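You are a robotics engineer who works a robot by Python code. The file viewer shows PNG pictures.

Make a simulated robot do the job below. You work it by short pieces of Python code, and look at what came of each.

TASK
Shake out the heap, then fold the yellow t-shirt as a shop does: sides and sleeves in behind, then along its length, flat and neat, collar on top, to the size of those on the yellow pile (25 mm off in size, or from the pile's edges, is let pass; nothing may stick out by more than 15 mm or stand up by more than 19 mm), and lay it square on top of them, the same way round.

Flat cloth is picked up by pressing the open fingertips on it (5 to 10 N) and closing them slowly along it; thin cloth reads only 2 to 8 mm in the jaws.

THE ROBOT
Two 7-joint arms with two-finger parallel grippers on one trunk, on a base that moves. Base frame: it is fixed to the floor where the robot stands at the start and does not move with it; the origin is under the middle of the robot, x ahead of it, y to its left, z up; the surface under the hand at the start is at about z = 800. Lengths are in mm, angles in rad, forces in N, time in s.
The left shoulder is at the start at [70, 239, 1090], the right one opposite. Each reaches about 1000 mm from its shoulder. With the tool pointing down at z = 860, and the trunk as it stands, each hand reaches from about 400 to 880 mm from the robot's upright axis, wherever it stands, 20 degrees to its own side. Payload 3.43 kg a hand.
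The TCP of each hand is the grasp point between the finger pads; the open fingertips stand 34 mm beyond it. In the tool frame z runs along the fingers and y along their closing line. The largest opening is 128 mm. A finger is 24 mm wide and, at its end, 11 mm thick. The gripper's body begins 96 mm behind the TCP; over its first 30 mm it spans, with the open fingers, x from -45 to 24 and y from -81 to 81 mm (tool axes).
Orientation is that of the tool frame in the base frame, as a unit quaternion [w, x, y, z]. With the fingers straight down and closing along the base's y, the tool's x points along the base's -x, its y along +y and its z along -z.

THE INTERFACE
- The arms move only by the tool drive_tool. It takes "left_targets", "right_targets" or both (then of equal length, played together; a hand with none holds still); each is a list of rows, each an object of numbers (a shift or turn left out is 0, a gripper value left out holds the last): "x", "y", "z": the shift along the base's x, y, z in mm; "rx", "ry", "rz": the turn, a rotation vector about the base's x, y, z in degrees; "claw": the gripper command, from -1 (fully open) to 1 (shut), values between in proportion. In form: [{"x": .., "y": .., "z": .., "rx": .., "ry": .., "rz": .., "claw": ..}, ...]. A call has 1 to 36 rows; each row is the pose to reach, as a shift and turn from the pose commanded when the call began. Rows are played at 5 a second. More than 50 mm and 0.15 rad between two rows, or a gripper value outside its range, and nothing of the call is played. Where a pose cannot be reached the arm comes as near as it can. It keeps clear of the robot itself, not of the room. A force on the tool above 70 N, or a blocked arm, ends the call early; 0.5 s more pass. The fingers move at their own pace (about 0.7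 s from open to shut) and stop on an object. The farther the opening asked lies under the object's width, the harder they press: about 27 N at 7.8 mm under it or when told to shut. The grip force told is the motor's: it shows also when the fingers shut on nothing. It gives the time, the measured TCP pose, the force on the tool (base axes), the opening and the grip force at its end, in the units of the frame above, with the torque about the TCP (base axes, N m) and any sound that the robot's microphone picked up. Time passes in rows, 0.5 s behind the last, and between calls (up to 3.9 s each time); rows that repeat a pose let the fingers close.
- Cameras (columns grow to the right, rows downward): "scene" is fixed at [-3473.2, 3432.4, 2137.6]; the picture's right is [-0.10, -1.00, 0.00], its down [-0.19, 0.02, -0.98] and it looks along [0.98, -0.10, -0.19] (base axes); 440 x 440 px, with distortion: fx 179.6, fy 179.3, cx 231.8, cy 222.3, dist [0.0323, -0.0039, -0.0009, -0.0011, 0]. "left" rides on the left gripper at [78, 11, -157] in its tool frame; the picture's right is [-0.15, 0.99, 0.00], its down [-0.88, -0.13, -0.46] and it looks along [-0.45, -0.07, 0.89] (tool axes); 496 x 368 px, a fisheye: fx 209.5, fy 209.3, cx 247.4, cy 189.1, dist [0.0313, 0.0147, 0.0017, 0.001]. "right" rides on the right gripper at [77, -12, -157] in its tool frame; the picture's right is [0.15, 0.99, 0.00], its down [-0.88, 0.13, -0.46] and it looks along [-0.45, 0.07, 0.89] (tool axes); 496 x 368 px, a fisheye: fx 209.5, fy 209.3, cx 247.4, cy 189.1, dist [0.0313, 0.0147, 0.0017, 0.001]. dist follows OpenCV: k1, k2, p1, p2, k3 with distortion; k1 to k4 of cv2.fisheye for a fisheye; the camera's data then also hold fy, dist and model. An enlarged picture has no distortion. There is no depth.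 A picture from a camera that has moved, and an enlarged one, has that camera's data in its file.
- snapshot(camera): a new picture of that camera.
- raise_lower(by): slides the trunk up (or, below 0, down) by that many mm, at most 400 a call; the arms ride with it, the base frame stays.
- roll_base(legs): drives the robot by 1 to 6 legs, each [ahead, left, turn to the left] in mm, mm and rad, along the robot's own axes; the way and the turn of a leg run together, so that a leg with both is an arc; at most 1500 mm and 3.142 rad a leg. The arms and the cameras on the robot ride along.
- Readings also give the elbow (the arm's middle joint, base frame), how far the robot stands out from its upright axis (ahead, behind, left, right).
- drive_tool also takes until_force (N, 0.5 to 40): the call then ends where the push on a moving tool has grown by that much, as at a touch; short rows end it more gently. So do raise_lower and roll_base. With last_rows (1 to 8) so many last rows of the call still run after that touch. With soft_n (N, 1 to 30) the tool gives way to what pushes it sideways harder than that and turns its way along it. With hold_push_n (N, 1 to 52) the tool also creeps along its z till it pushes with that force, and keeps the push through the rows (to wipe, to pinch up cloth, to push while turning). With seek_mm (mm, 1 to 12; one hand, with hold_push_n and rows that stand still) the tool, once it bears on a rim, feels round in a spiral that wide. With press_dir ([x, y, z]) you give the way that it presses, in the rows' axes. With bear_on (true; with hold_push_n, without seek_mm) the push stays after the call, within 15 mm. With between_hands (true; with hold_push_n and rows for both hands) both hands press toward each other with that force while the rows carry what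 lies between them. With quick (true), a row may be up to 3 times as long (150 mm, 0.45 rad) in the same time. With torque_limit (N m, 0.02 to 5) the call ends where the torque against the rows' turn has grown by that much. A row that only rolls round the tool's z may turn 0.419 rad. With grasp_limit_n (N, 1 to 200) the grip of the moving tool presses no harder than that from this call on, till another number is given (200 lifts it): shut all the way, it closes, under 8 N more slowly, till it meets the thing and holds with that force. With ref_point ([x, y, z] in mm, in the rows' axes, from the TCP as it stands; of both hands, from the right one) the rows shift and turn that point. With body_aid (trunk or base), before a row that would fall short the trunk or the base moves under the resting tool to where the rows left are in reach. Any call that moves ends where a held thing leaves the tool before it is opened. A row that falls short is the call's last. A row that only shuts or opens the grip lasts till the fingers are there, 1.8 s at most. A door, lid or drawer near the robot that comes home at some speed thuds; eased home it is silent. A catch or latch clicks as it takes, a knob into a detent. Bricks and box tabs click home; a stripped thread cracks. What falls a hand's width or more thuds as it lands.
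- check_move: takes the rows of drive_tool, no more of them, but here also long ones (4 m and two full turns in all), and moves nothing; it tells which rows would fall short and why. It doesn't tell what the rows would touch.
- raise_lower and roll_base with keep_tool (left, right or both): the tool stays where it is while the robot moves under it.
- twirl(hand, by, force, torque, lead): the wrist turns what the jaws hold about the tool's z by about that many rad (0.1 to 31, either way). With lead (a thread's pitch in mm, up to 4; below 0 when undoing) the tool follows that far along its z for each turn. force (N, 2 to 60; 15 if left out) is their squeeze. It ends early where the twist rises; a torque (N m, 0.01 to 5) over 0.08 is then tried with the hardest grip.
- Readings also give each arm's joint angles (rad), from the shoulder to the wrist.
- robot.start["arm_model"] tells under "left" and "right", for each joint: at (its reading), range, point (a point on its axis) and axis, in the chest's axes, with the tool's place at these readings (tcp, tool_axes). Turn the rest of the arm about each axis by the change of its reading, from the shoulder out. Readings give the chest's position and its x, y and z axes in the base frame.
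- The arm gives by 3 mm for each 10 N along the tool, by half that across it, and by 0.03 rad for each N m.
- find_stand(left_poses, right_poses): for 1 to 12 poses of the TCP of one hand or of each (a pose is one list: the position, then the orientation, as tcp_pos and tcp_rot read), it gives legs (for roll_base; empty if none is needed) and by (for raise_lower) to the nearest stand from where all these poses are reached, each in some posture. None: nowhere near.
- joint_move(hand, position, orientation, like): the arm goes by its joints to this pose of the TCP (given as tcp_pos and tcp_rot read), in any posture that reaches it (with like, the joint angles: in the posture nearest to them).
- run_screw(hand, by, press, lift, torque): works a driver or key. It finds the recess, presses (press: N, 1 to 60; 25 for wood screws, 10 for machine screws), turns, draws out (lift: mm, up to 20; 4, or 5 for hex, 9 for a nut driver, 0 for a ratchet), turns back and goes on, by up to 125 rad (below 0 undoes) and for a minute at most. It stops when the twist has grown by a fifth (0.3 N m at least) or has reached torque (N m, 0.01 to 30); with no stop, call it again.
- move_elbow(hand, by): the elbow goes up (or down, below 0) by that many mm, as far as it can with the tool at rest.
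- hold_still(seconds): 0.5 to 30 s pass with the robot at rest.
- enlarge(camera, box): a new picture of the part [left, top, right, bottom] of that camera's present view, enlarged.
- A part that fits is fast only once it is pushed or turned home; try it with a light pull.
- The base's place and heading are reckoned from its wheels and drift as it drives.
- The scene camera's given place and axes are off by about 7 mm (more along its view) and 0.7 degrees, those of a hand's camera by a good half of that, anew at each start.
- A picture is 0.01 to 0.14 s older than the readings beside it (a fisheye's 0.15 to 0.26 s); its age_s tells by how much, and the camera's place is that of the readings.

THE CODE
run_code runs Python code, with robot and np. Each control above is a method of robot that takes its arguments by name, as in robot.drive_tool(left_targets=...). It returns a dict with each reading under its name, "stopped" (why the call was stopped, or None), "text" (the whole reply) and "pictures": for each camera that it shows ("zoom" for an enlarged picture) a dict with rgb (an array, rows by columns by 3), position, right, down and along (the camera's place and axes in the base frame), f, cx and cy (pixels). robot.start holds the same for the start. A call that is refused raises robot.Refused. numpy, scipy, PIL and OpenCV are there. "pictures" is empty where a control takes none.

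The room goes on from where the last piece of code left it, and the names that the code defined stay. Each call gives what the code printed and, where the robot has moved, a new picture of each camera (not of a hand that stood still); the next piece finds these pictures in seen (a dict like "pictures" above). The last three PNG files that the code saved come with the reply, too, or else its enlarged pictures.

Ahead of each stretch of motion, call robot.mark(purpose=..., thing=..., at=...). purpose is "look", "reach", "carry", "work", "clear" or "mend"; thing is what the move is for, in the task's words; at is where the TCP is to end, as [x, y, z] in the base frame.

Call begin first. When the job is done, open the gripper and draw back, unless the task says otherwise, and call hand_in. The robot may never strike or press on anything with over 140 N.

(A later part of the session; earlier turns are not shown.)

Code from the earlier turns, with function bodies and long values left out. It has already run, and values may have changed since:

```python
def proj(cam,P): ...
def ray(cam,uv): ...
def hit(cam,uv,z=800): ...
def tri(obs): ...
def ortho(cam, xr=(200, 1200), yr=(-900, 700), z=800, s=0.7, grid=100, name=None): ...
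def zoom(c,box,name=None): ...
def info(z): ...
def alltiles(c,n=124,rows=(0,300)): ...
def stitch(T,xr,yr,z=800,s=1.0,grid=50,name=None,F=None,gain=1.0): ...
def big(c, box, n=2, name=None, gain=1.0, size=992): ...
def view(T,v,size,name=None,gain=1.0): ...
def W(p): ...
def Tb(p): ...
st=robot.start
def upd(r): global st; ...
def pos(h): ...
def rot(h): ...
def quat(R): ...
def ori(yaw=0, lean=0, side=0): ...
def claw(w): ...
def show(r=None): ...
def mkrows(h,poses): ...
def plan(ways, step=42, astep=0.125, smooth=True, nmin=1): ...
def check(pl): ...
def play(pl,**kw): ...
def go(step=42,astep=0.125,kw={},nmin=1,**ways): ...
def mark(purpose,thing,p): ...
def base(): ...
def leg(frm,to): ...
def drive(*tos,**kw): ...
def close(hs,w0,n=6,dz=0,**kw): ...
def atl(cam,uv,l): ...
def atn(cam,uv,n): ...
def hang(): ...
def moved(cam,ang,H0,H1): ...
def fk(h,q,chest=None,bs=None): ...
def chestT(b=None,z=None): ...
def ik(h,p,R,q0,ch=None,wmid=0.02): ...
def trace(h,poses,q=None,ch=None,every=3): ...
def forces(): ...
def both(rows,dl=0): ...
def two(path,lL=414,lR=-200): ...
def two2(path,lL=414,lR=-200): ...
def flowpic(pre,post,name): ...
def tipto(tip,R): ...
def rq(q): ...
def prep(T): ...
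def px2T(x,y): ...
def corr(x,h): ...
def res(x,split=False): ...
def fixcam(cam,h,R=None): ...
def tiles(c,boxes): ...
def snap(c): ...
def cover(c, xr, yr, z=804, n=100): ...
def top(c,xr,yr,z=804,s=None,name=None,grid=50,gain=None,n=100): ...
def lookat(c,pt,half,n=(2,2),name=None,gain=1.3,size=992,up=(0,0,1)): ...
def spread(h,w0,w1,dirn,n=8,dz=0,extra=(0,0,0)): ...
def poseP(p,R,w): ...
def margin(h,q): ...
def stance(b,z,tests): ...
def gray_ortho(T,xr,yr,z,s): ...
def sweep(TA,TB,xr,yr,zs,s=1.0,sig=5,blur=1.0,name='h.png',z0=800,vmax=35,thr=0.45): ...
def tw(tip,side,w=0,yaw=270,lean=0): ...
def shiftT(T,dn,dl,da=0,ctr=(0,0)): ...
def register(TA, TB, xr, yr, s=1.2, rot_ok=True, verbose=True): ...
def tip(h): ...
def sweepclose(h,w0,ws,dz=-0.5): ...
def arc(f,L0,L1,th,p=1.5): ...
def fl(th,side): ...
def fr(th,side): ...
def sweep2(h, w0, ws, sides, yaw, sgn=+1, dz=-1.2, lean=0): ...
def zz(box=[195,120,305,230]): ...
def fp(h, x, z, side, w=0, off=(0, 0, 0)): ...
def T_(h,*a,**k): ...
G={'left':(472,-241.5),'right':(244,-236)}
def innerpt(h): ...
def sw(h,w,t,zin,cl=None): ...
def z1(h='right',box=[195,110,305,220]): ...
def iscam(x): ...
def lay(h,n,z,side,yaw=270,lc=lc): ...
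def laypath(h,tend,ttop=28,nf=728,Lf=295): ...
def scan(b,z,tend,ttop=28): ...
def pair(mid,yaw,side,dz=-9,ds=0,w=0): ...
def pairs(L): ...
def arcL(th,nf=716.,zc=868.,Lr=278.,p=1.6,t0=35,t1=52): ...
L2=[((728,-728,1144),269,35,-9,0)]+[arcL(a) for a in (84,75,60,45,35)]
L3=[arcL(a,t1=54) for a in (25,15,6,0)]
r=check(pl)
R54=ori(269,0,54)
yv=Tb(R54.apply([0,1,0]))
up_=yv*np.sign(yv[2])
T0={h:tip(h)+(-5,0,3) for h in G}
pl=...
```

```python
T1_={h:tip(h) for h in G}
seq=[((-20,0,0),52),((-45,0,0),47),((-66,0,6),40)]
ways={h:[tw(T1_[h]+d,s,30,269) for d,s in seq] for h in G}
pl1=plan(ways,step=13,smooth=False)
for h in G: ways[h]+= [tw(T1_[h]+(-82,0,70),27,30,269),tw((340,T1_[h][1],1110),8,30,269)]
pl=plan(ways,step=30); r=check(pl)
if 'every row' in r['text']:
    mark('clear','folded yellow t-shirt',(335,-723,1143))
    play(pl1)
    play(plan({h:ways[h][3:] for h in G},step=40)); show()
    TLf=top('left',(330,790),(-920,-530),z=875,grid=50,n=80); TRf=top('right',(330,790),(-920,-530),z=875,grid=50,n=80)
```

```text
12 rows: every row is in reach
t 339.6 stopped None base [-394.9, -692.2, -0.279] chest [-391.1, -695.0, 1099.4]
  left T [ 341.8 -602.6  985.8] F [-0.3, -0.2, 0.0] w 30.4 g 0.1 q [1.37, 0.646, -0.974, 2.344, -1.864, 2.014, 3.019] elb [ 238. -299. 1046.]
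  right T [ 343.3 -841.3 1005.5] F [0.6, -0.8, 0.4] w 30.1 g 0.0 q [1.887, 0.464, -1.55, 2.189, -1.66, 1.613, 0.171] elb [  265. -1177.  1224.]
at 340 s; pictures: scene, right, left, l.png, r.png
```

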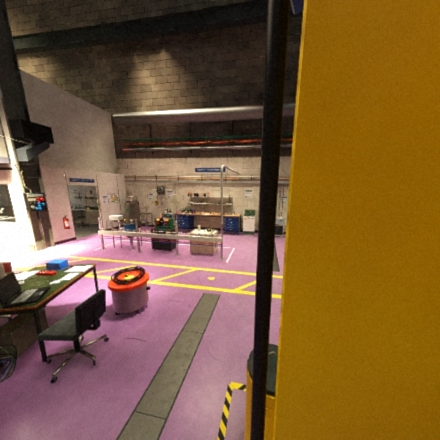

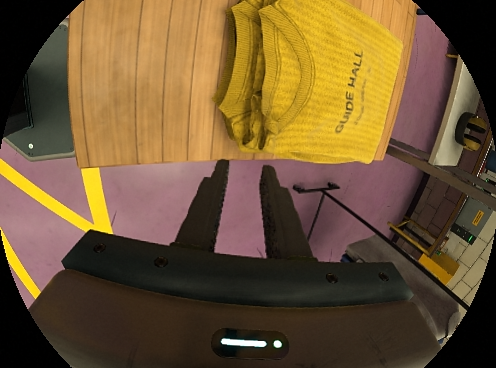

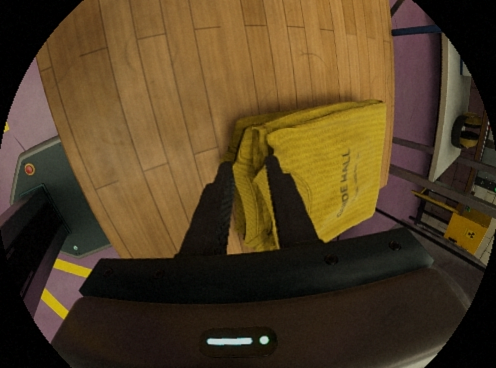

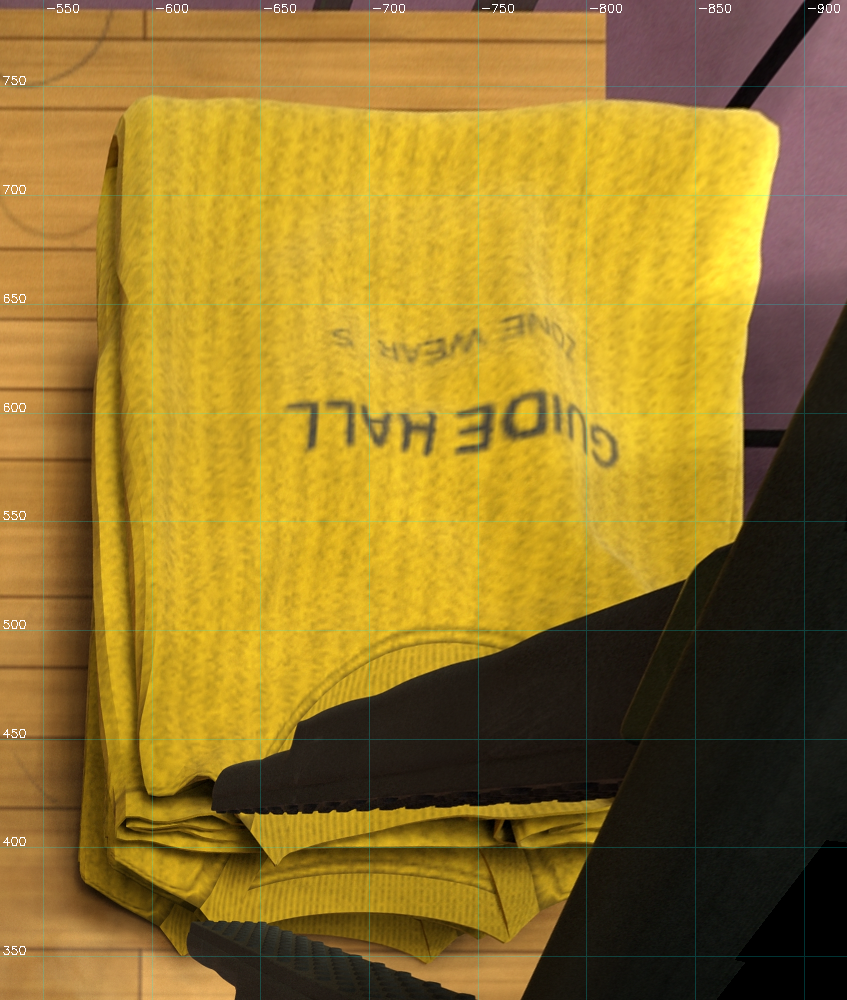

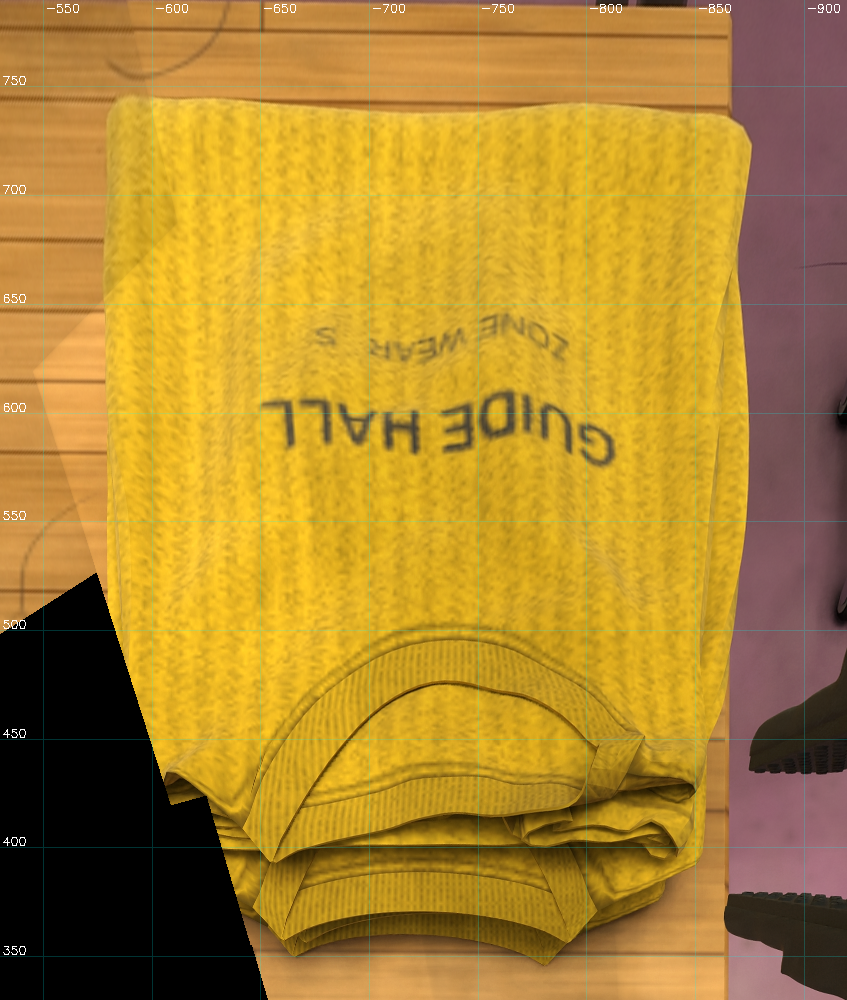

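```python
print(st['text'][:500])
for c in('left','right'): print(c,Tb(snap(c)['position']).round(),tip(c).round())
v=lookat('right',(425,-810,880),(70,70),(2,2),'z1.png',gain=1.2,up=(1,0,0))
v=lookat('right',(420,-640,880),(70,70),(2,2),'z2.png',gain=1.2,up=(1,0,0))
Z,Q=sweep(TLf,TRf,(350,760),(-890,-560),np.arange(835,915,1.0),s=1.5,z0=855,vmax=50,sig=5)
```

```text
time: 339.6
left_tcp_pos: [158.9, -674.3, 985.8]
left_tcp_rot: [0.185, 0.784, 0.576, 0.135]
left_contact_force: [-0.3, -0.2, 0.0]
left_torque: [0.05, -0.01, -0.01]
left_width: 30.4
left_gripper_force: 0.1
left_joint angles: [1.37, 0.646, -0.974, 2.344, -1.864, 2.014, 3.019]
left_elbow: [144.0, -354.0, 1046.0]
left hand out of reach, approached as far as the arm can: row 3 (row 3: joint 6, 7 at its end (1 is at the shoulder); short by 20.0 mm and 0.052 rad)
right_tcp_pos: [93.4, -903.9, 1005.5]
r
left [ 285. -526. 1124.] [ 357. -603.  955.]
right [ 277. -764. 1140.] [ 357. -842.  974.]
at 340 s; pictures: z1.png, z2.png, h.png
```

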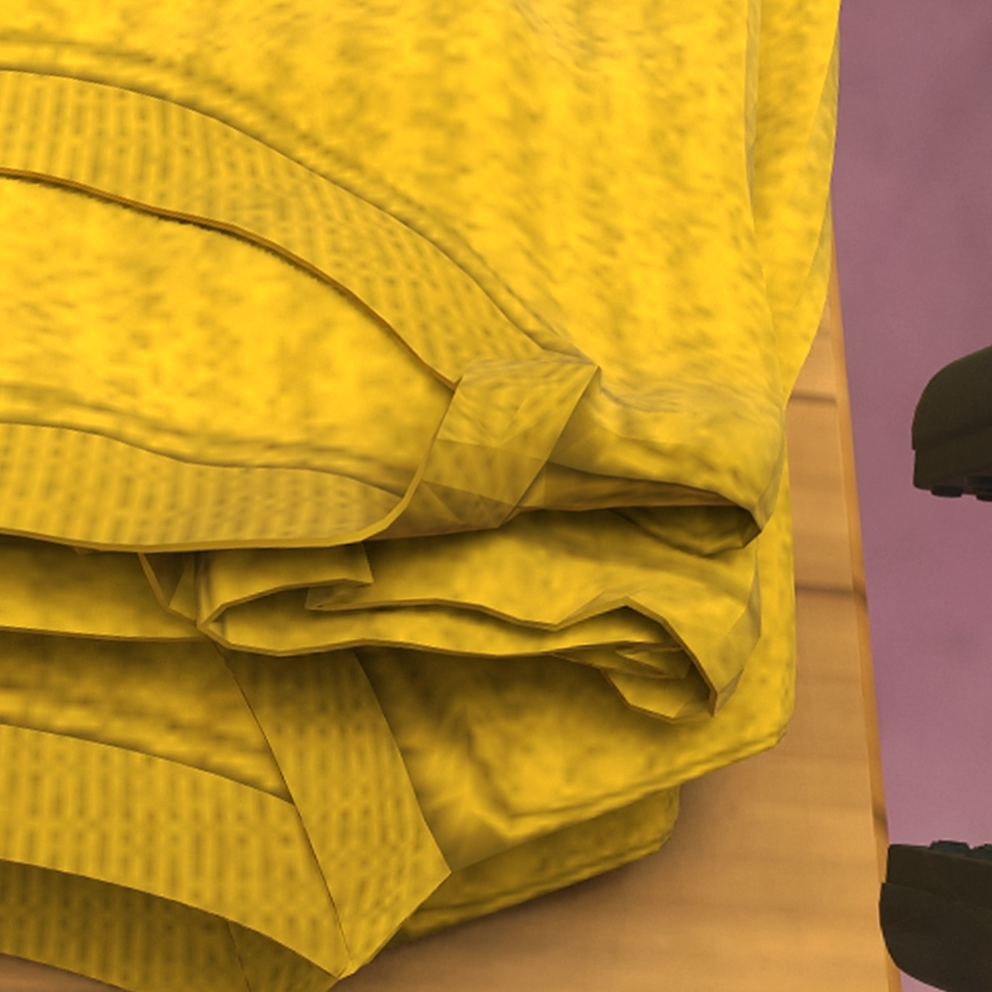

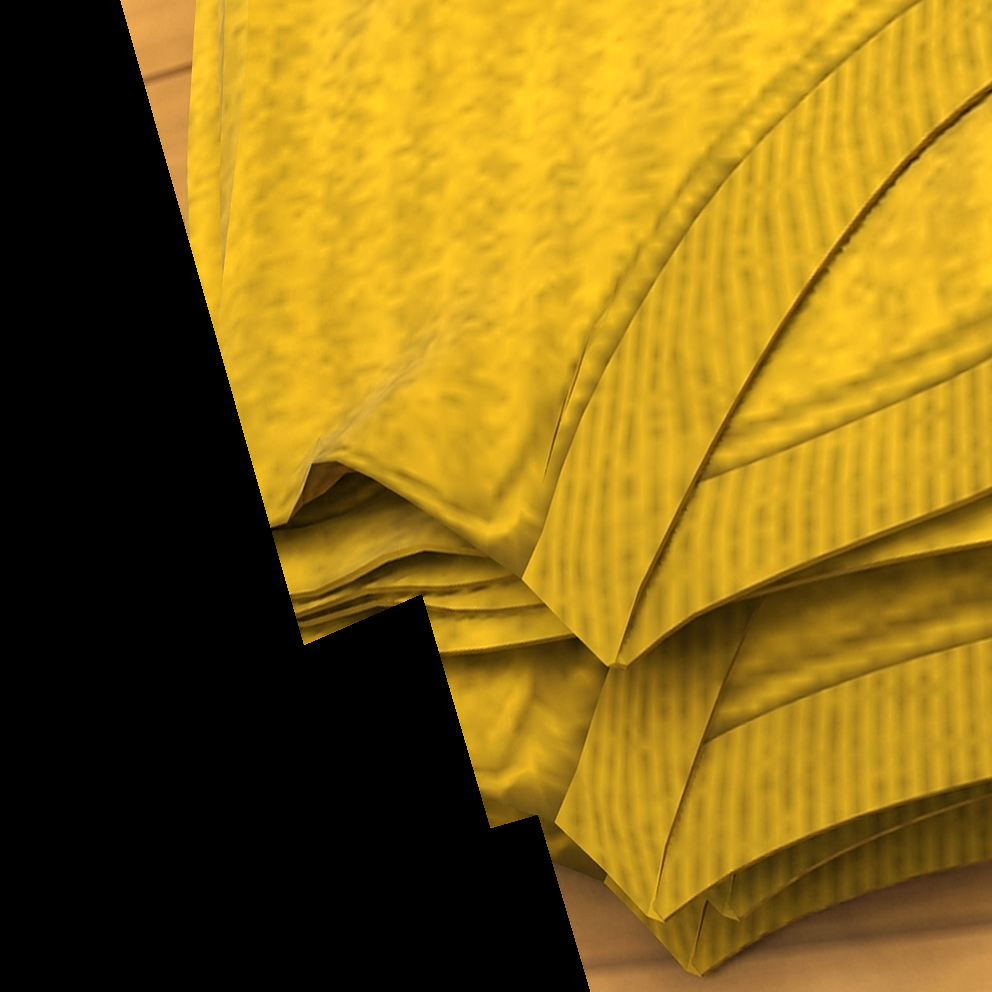

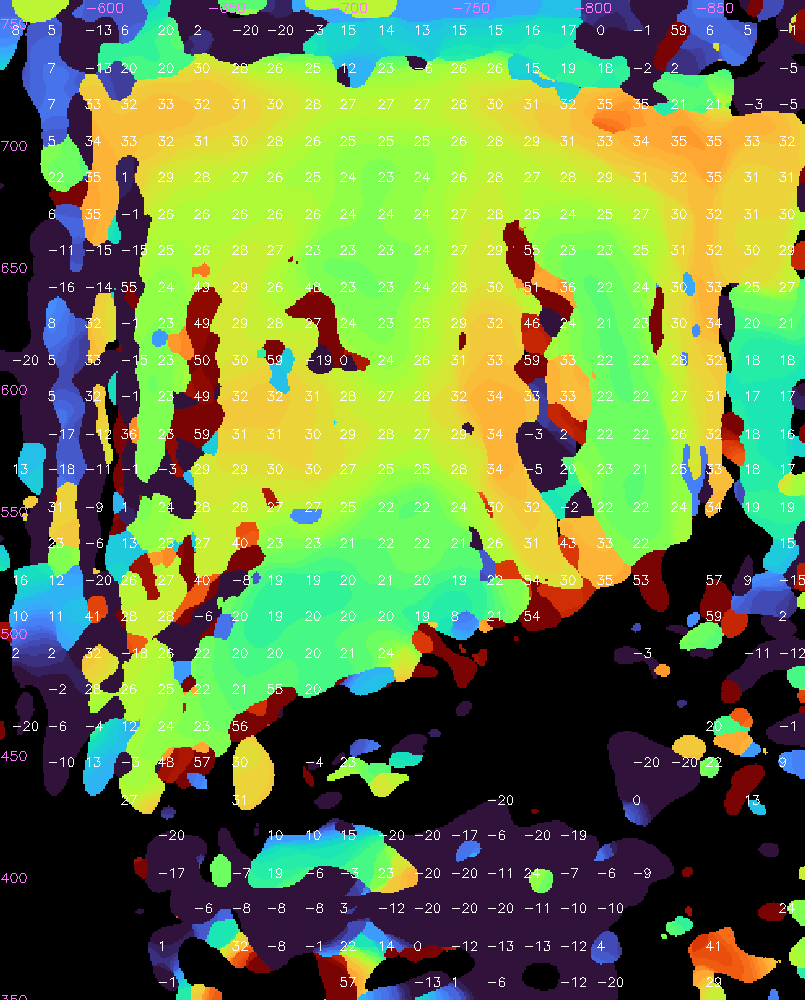

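```python
vL=lookat('left',(420,-620,878),(50,50),(1,1),'z1.png',gain=1.5,up=(1,0,0))
vR=lookat('right',(420,-620,878),(50,50),(1,1),'z2.png',gain=1.2,up=(1,0,0))
vS=lookat('left',(560,-585,870),(120,120),(2,2),'z3.png',gain=1.5,up=(1,0,0))
```

```text
at 340 s; pictures: z1.png, z2.png, z3.png
```

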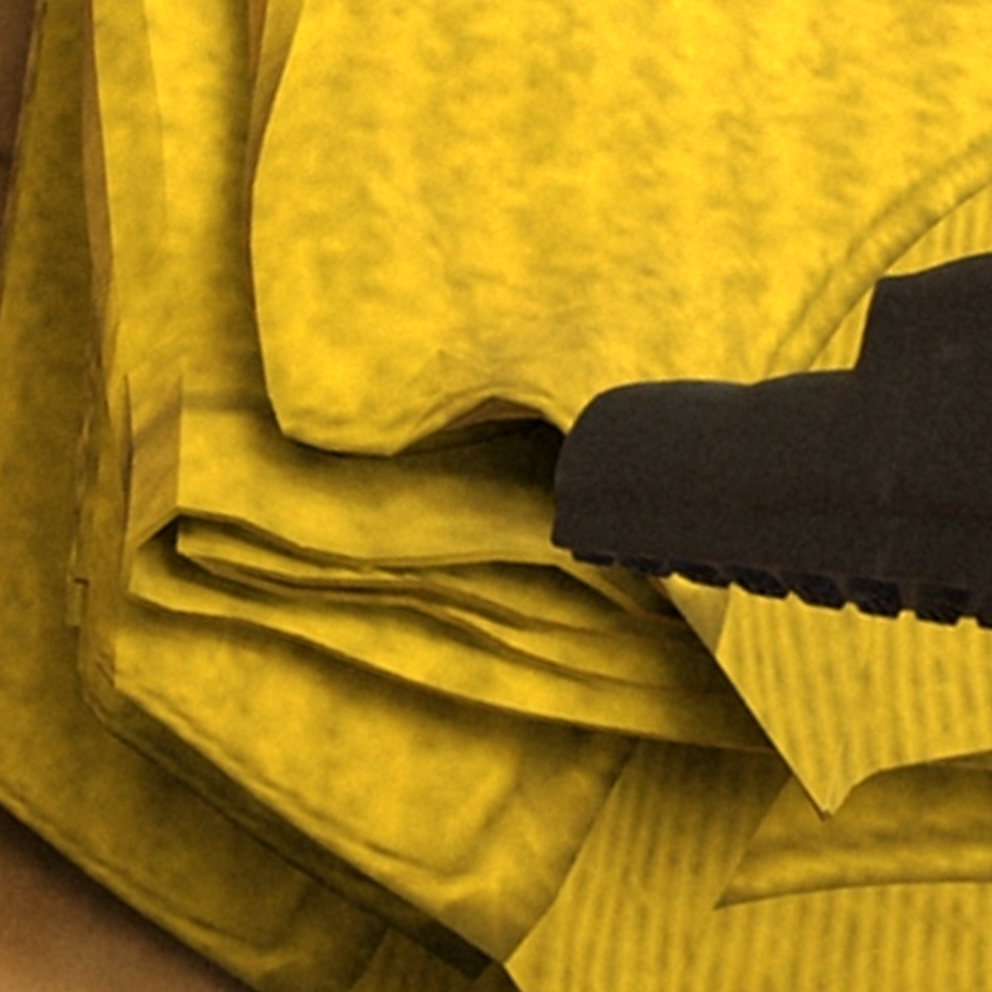

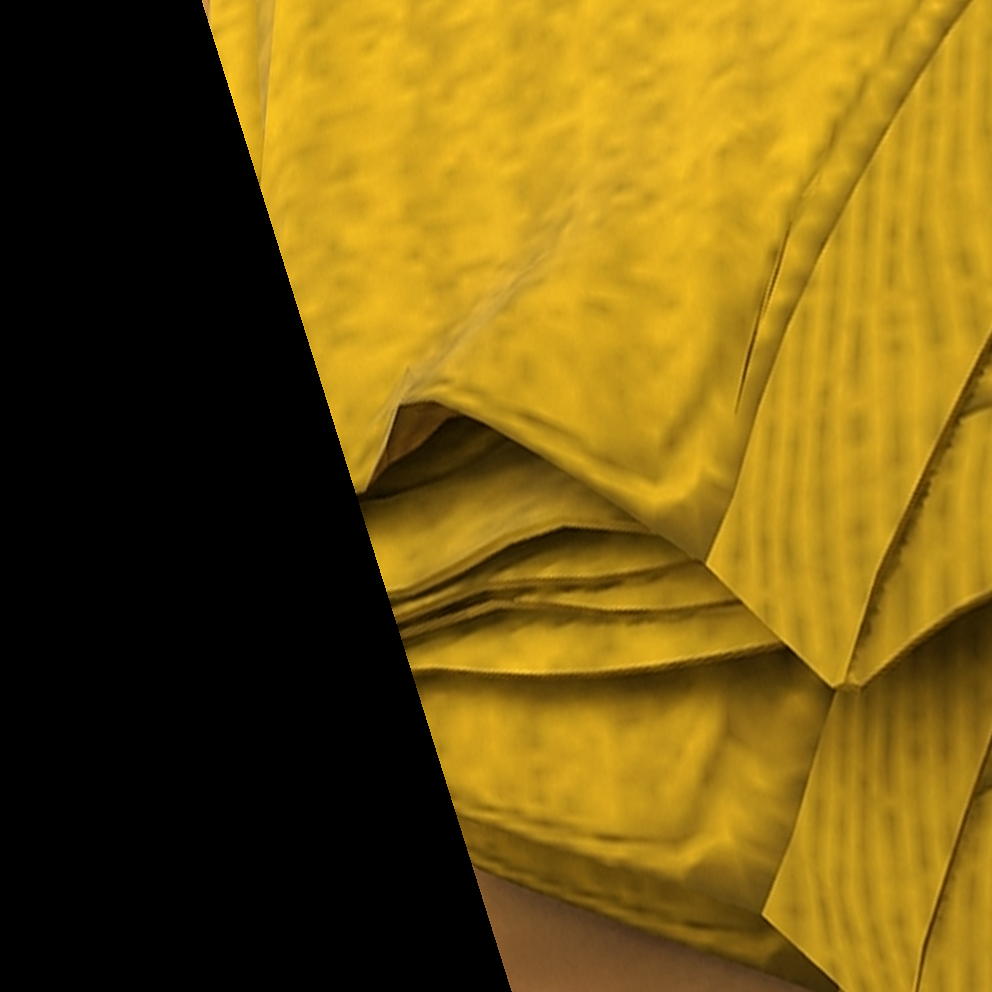

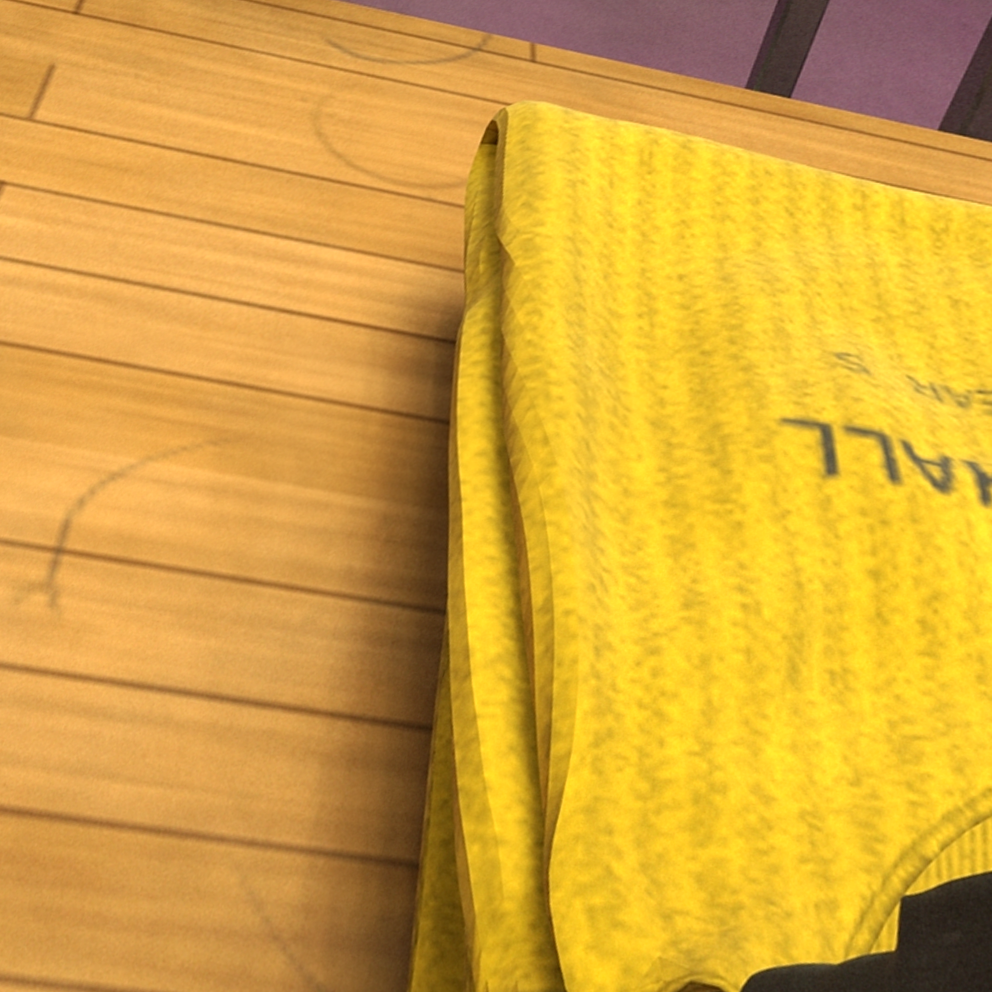

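```python
for nm,a,b in [('collar tip',(828,815),(847,687)),('neck pt',(717,652),(708,566)),('arch top',(497,399),(402,405)),('arch left foot',(393,455),(366,492)),('hem top ply peak',(555,563),(563,527)),('pile neck pt',(505,962),(763,915))]:
    p,e=tri([(vL,a),(vR,b)]); print(nm,Tb(p).round(1),np.round(e,1))
for nm,a,z in [('shoulder corner',(283,433),877),('hem corner low',(128,597),860),('hem corner top',(178,510),872),('hem bottom ply',(600,735),859)]:
    print(nm,Tb(hit(vL,a,z)).round(1))
vRr=lookat('right',(425,-810,880),(70,70),(2,2),None,gain=1.2,up=(1,0,0))
for nm,a,zs in [('R corner',(762,535),(880,890)),('R neck pt',(545,462),(890,900)),('R collar tip',(600,368),(895,905,915)),('R hem corner',(712,712),(860,866)),('R hem loop top',(625,600),(875,880)),('back rib edge',(250,548),(875,885))]:
    print(nm,[Tb(hit(vRr,a,z)).round().tolist() for z in zs])
print(st["left joints allow a turn about the tool's z of"])
```

```text
collar tip [ 391.9 -656.5  876.6] [0.6 0.6]
neck pt [ 406.5 -643.6  878.8] [0.3 0.3]
arch top [ 425.3 -615.9  889.5] [0.8 0.8]
arch left foot [ 420.8 -607.6  882.5] [0.6 0.6]
hem top ply peak [ 414.9 -627.   876.6] [0.6 0.6]
pile neck pt [ 382.9 -633.3  845.7] [0.2 0.2]
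shoulder corner [ 423.4 -597.8  877. ]
hem corner low [ 411.2 -587.1  860. ]
hem corner top [ 415.6 -588.8  872. ]
hem bottom ply [ 404.2 -639.   859. ]
R corner [[422.0, -849.0, 880.0], [417.0, -845.0, 890.0]]
R neck pt [[425.0, -815.0, 890.0], [419.0, -813.0, 900.0]]
R collar tip [[438.0, -822.0, 895.0], [432.0, -820.0, 905.0], [425.0, -817.0, 915.0]]
R hem corner [[403.0, -846.0, 860.0], [400.0, -844.0, 866.0]]
R hem loop top [[413.0, -829.0, 875.0], [410.0, -828.0, 880.0]]
back rib edge [[416.0, -776.0, 875.0], [411.0, -776.0, 885.0]]
[6.109, 0.0]
at 340 s; pictures: 1401_zoom.png, 1402_zoom.png, 1403_zoom.png
```

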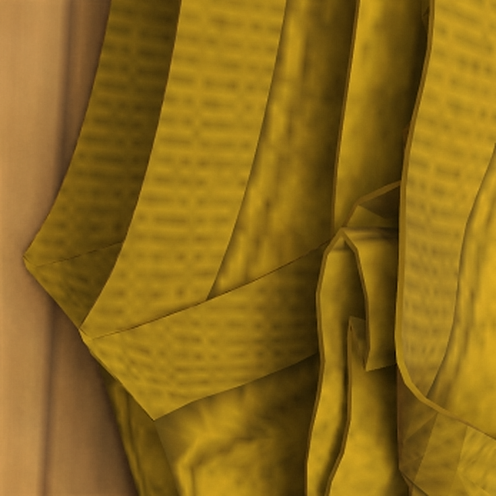

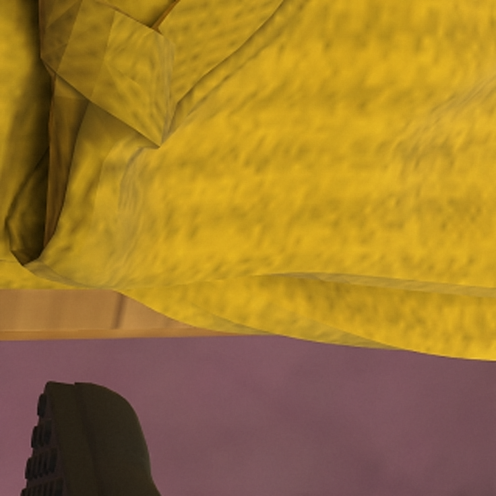

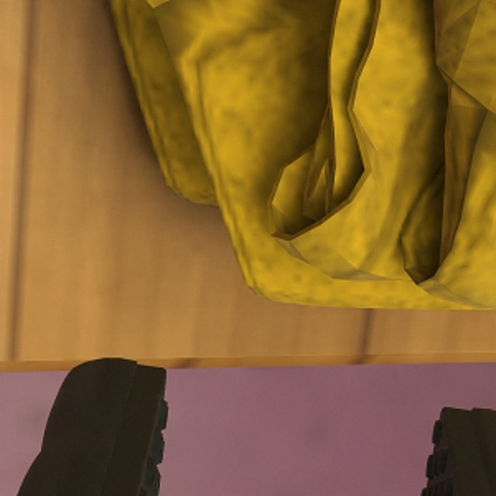

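```python
def lowpad(pe,side,w,yaw,lean=0):
    # waypoint from the lower (near) pad's tip edge
    R=ori(yaw,lean,side);yv=Tb(R.apply([0,1,0]))
    return (tipto(np.array(pe,float)+w/2*yv,R),R,w)
for yaw in (269,258,248):
  for t in (54,48):
    poses=[lowpad(p,t,30,yaw) for p in((372,-640,910),(378,-645,869),(402,-651,868),(411,-652,876),(392,-650,890),(392,-650,876),(360,-645,880))]
    q=np.array(st['left_joint angles']);o=[]
    for p,R,_ in poses:
        for _i in range(2): q,e,a=ik('left',p,R,q,wmid=0.05)
        o.append((round(e),)+margin('left',q))
    print(yaw,t,o,q.round(2))
```

```text
269 54 [(11, 0.0, 4), (2, 0.0, 4), (0, 0.04, 5), (0, 0.06, 5), (0, 0.03, 4), (0, 0.03, 4), (16, 0.0, 4)] [ 1.12  0.56 -1.23  2.51 -2.72  2.01  3.  ]
269 48 [(1, 0.0, 7), (0, 0.03, 6), (0, 0.08, 6), (0, 0.09, 7), (0, 0.03, 7), (0, 0.05, 6), (5, 0.0, 4)] [ 1.12  0.57 -1.16  2.51 -2.58  2.01  3.  ]
258 54 [(14, 0.0, 4), (7, 0.0, 4), (0, 0.05, 4), (0, 0.07, 4), (0, 0.01, 4), (0, 0.01, 4), (21, 0.0, 4)] [ 1.    0.64 -1.05  2.51 -2.63  1.8   2.75]
258 48 [(2, 0.0, 4), (0, 0.02, 4), (0, 0.09, 4), (0, 0.12, 4), (0, 0.06, 4), (0, 0.06, 4), (8, 0.0, 4)] [ 1.08  0.65 -1.08  2.51 -2.51  1.82  2.81]
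248 54 [(10, 0.0, 4), (3, 0.0, 4), (0, 0.06, 4), (0, 0.08, 4), (0, 0.02, 4), (0, 0.03, 4), (16, 0.0, 4)] [ 0.84  0.71 -0.83  2.51 -2.53  1.6   2.47]
248 48 [(0, 0.01, 4), (0, 0.03, 4), (0, 0.11, 4), (0, 0.13, 4), (0, 0.07, 4), (0, 0.07, 4), (5, 0.0, 4)] [ 0.98  0.73 -0.94  2.51 -2.44  1.65  2.58]
at 340 s; pictures: none, as the robot has not moved
```

```python
mark('mend','collar half of the folded t-shirt',(370,-735,915))
drive((-245,-785,0.005))
ways=dict(left=[lowpad((345,-630,915),42,30,262),lowpad((372,-646,882),52,30,260)],right=[tw((360,-836,965),26,40,272),tw((415,-833,935),24,44,274)])
pl=plan(ways,step=30); r=check(pl)
if 'every row' in r['text']:
    play(pl); show()
    vL2=lookat('left',(410,-650,878),(50,50),(1,1),'z1.png',gain=1.4,up=(0,1,0))
    vR2=lookat('right',(425,-810,880),(70,70),(2,2),'z2.png',gain=1.2,up=(1,0,0))
    vR3=lookat('right',(420,-700,878),(70,70),(2,2),'z3.png',gain=1.2,up=(1,0,0))
```

```text
base T [-2.46485e+02 -7.86394e+02  7.00000e-03]
6 rows: every row is in reach
t 343.1 stopped None base [-457.2, -685.6, -0.277] chest [-452.1, -687.7, 1100.1]
  left T [ 353.7 -642.7  915.5] F [-0.5, 0.1, 0.6] w 30.4 g 0.1 q [1.168, 0.728, -1.215, 2.395, -2.616, 1.611, 2.829] elb [ 139. -284.  978.]
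  right T [ 400.4 -833.8  966.3] F [0.4, -0.8, 0.6] w 44.2 g 0.1 q [1.775, 0.421, -1.609, 1.854, -1.792, 1.48, -0.187] elb [  222. -1170.  1181.]
at 343 s; pictures: scene, right, left, z1.png, z2.png, z3.png
```

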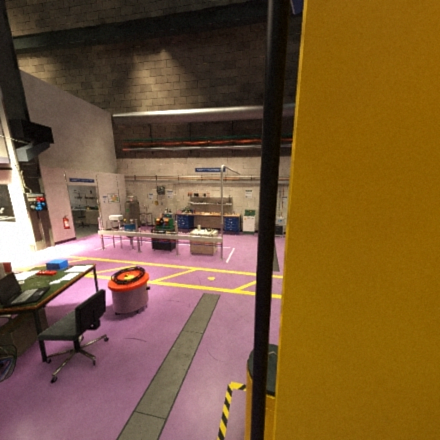

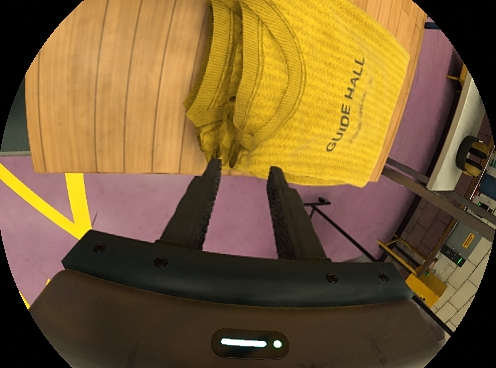

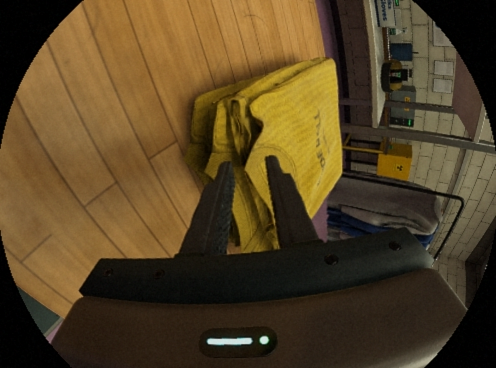

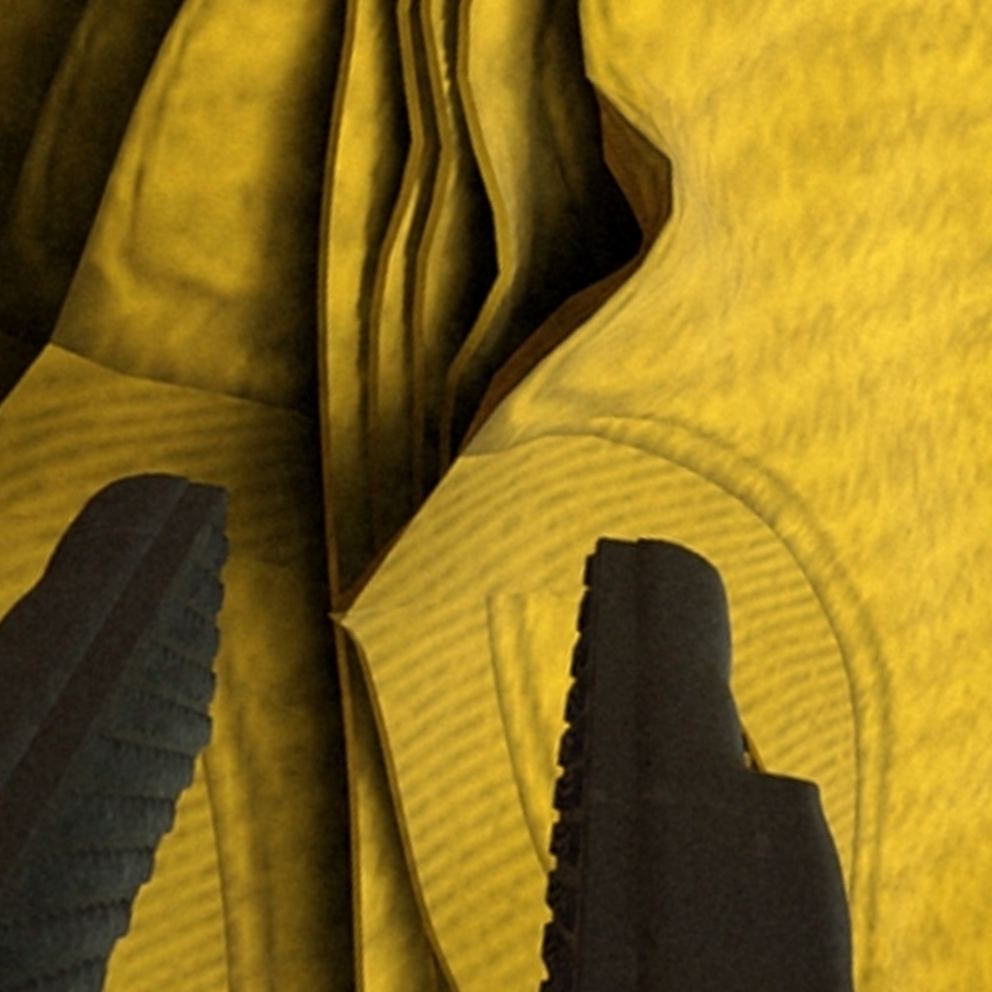

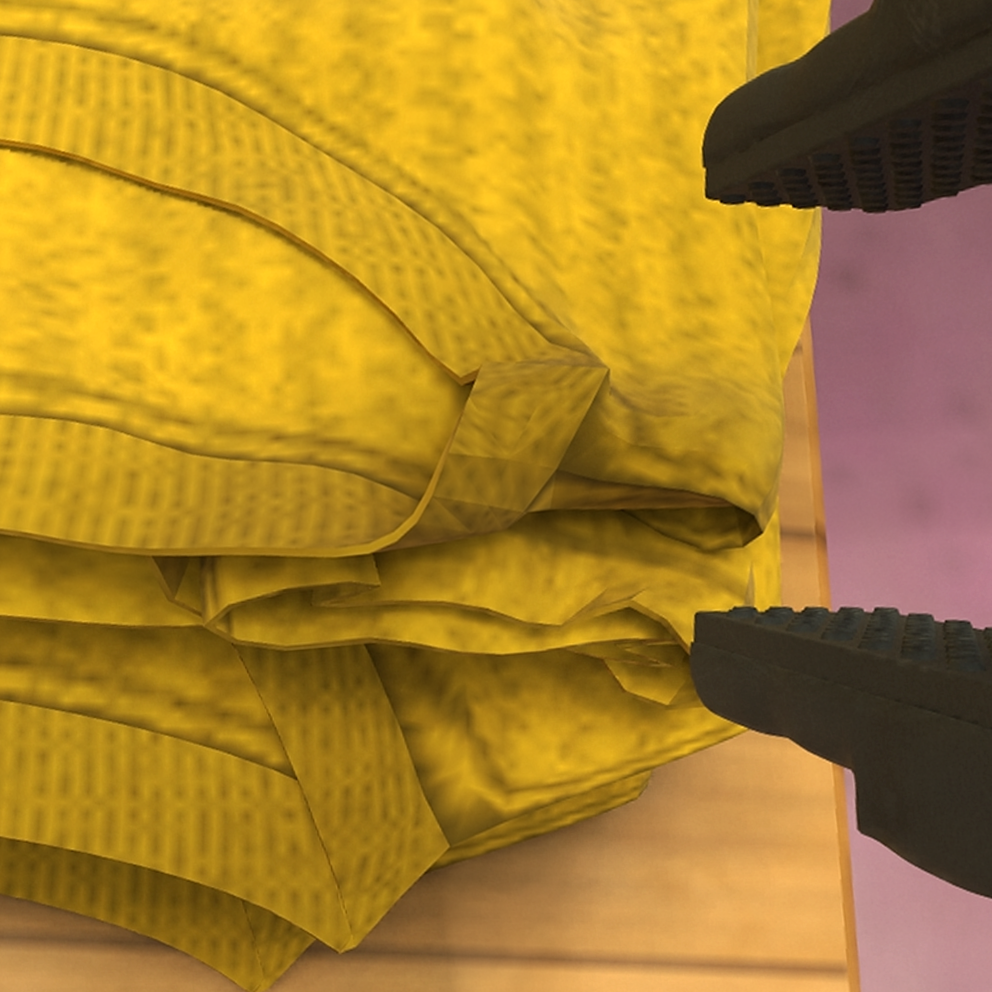

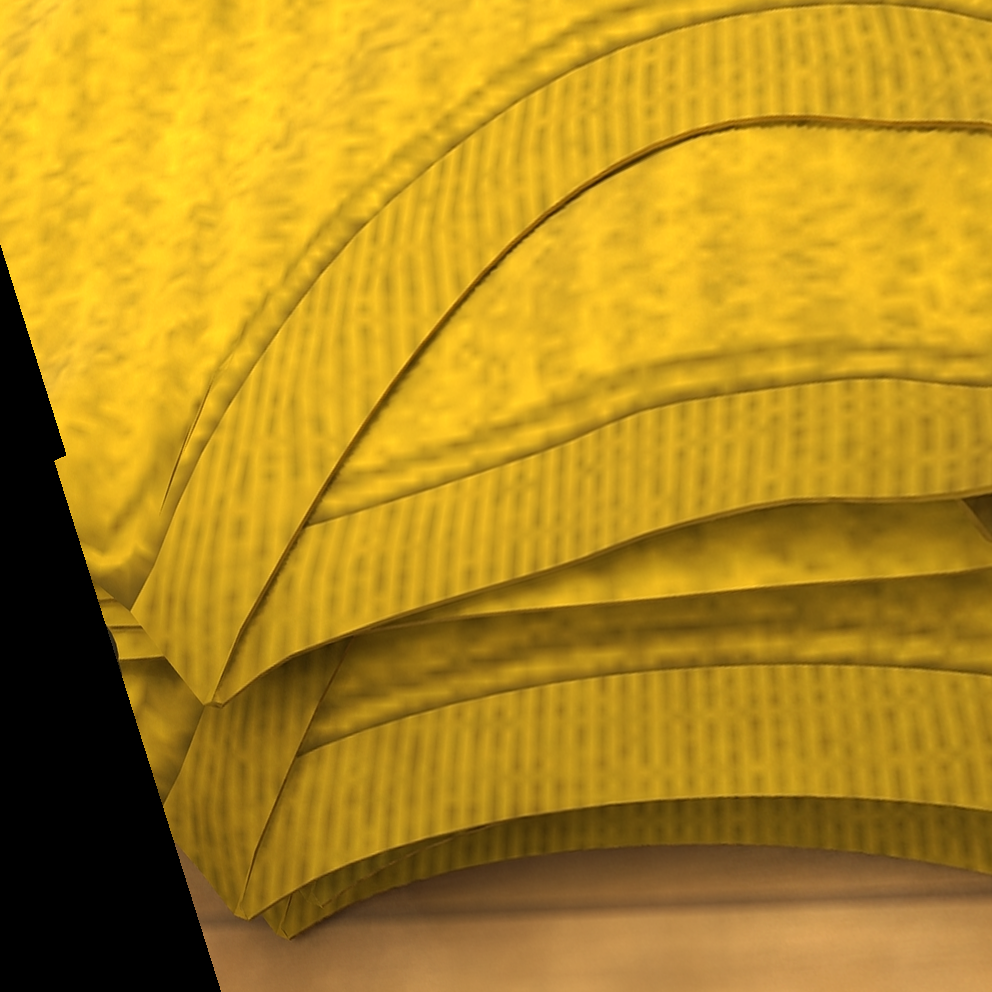

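```python
vL3=lookat('left',(420,-815,890),(55,55),(1,1),'z1.png',gain=1.5)
print(Tb(vL3['position']).round(),Tb(vR2['position']).round(),Tb(vRr['position']).round())
for nm,a,b in [('pile tip',(345,978),(345,952)),('pile neck',(451,873),(450,847)),('R collar tip',(600,368),(609,370)),('R neck pt',(545,462),(553,478)),('R corner',(762,535),(761,536)),('hem loop top',(625,600),(636,594)),('front rib kink',(455,384),(466,383)),('hem flap',(372,583),(380,586))]:
    p,e=tri([(vRr,a),(vR2,b)]); print(nm,Tb(p).round(1),np.round(e,1))
p,e=tri([(vL2,(334,617)),(vR3,(215,706))]); print('L tip',Tb(p).round(1),e)
p,e=tri([(vL2,(462,455)),(vR3,(133,610))]); print('L neck',Tb(p).round(1),e)
```

```text
[ 257. -549. 1015.] [ 327. -763. 1101.] [ 277. -764. 1140.]
pile tip [ 368.3 -796.1  835.1] [0.4 0.4]
pile neck [ 383.8 -811.   839. ] [0.6 0.6]
R collar tip [ 438.4 -822.3  895.3] [0.4 0.4]
R neck pt [ 418.8 -812.9  901. ] [0.1 0.1]
R corner [ 420.9 -848.   882.8] [0.2 0.2]
hem loop top [ 412.5 -830.   876.8] [1.1 1.1]
front rib kink [ 436.6 -802.9  890.5] [0.6 0.6]
hem flap [ 410.4 -793.5  879. ] [0.6 0.6]
L tip [ 392.6 -657.5  873.7] [1.2949297272739937, 1.2949297272739828]
L neck [ 407.7 -644.6  876.5] [0.8964891059404306, 0.8964891059404748]
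at 343 s; pictures: z1.png
```

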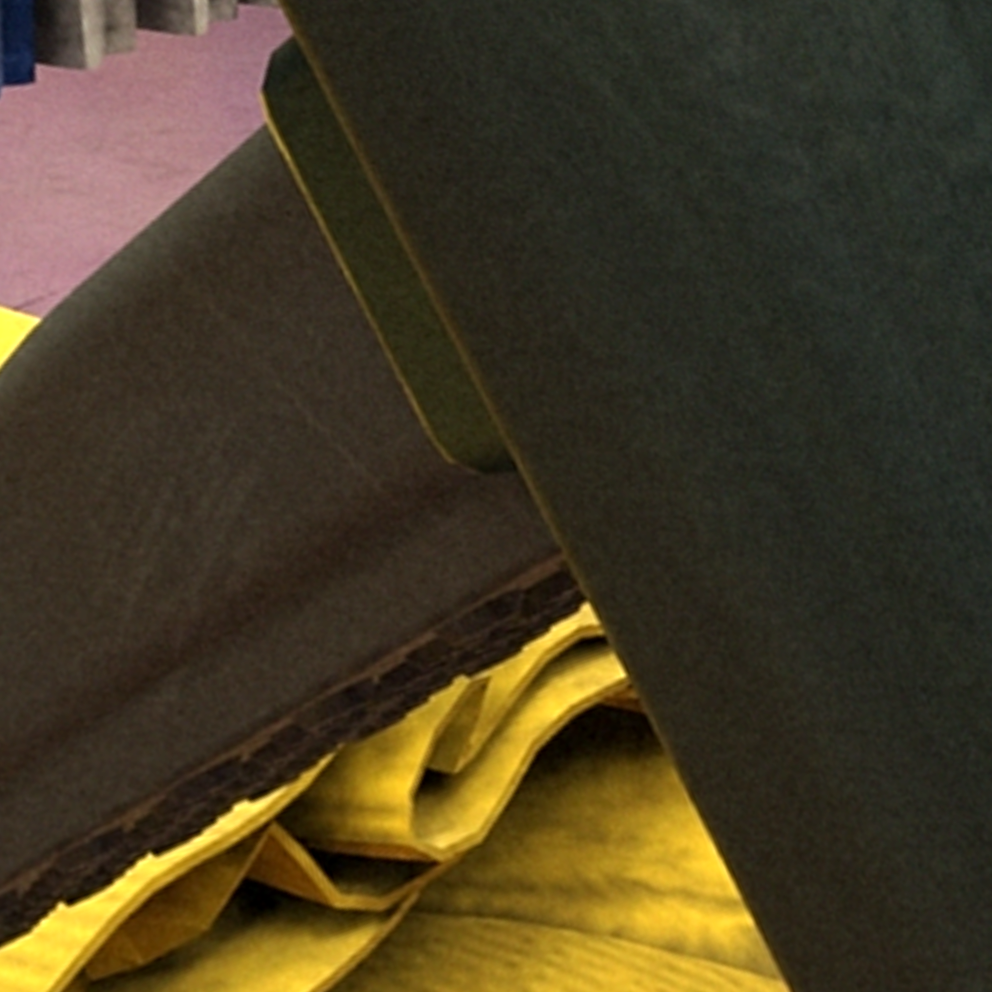

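```python
L_=[lowpad((380,-650,869),52,30,260),lowpad((392,-653,868),52,30,260),lowpad((402,-655,868),52,30,260),lowpad((406,-655.5,872),52,30,260),lowpad((410,-656,875.5),52,30,260)]
R_=[lowpad((402,-835,912),18,40,272),lowpad((408,-836,898),13,38,270),lowpad((409,-836,888),12,38,270),lowpad((410,-836,881),12,38,270),lowpad((410,-836,877),12,38,270)]
pl={'left':[poseP(*a) for a in L_],'right':[poseP(*a) for a in R_]}
r=check(pl)
if 'every row' in r['text']:
    play(pl); print(forces(),tip('left').round(1),tip('right').round(1)); zz([190,110,310,230])
```

```text
5 rows: every row is in reach
{'left': [0.2, 0.2, 0.3], 'right': [1.0, 0.2, 0.6]} [ 419.5 -657.9  886.6] [ 428.9 -835.9  881.5]
at 345 s; pictures: scene, right, left, z.png
```

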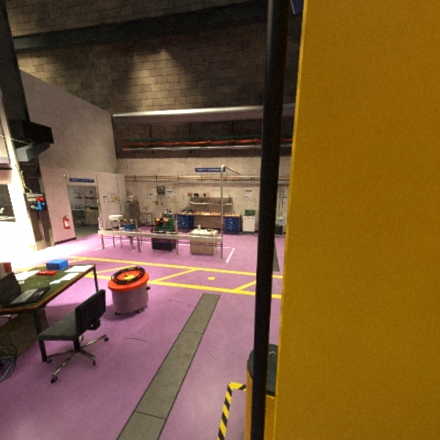

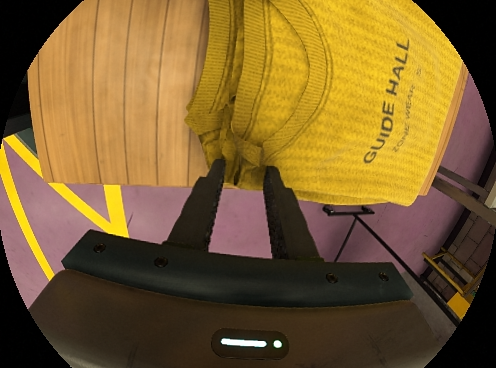

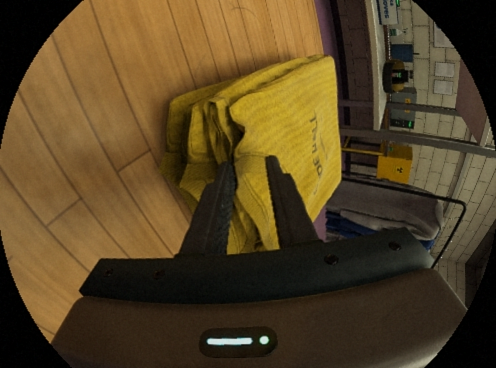

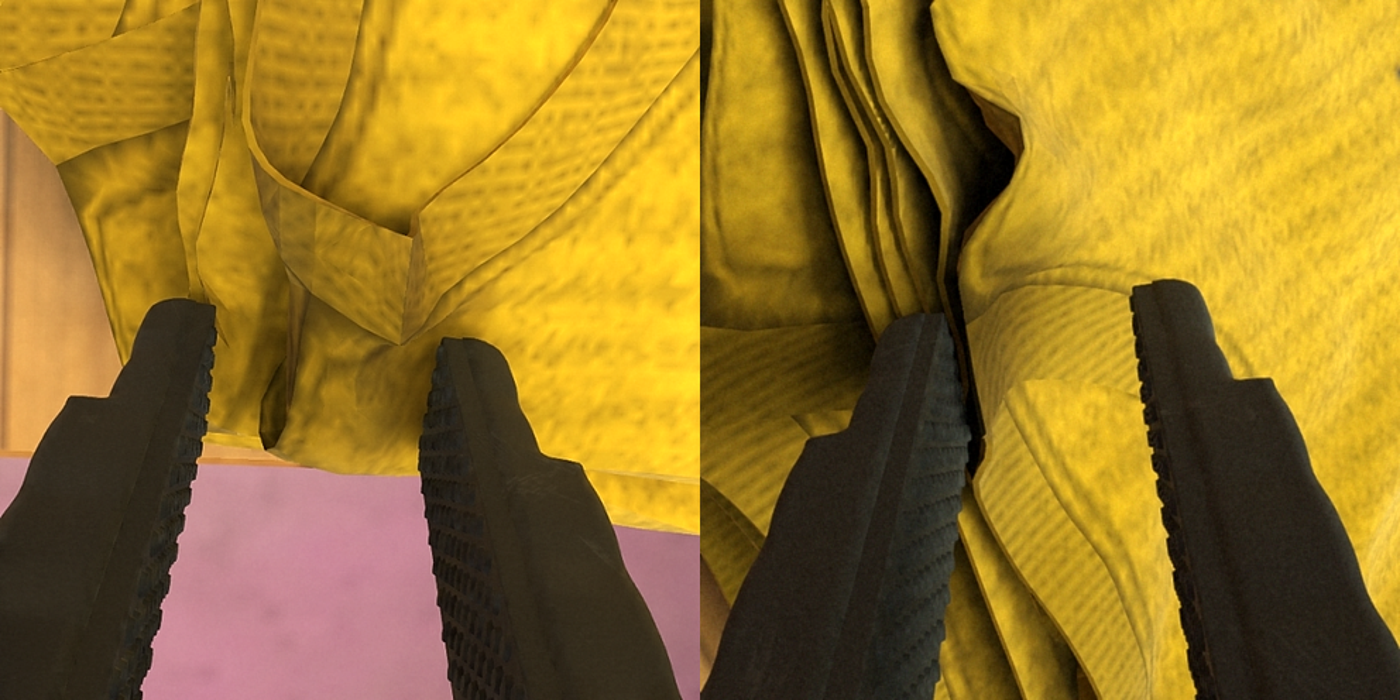

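```python
def cw(a,w): return poseP(a[0],a[1],w)
L_=[cw(lowpad((410.5,-656,875.5),52,max(w,3),260),w) for w in (25,20,15,10,5,0.6,0.6,0.6)]
R_=[cw(lowpad((n,-836,z),t,max(w,4),270),w) for n,z,t,w in ((411,878,10,32),(413,879,9,26),(415,879.5,8,20),(417,880,7,14),(418,880,6,8),(418,880,6,0.6),(418,880,6,0.6),(418,880,6,0.6))]
play(dict(left=L_,right=R_),grasp_limit_n=10)
for h in G: print(h,tip(h).round(1),st[h+'_width'],st[h+'_gripper_force'],forces()[h])
zz([200,115,300,215])
```

```text
left [ 411.6 -655.6  877.3] 2.5 11.8 [0.1, -0.1, 0.9]
right [ 419.5 -836.   879.9] 3.0 21.0 [1.5, -0.2, 1.2]
at 347 s; pictures: scene, right, left, z.png
```

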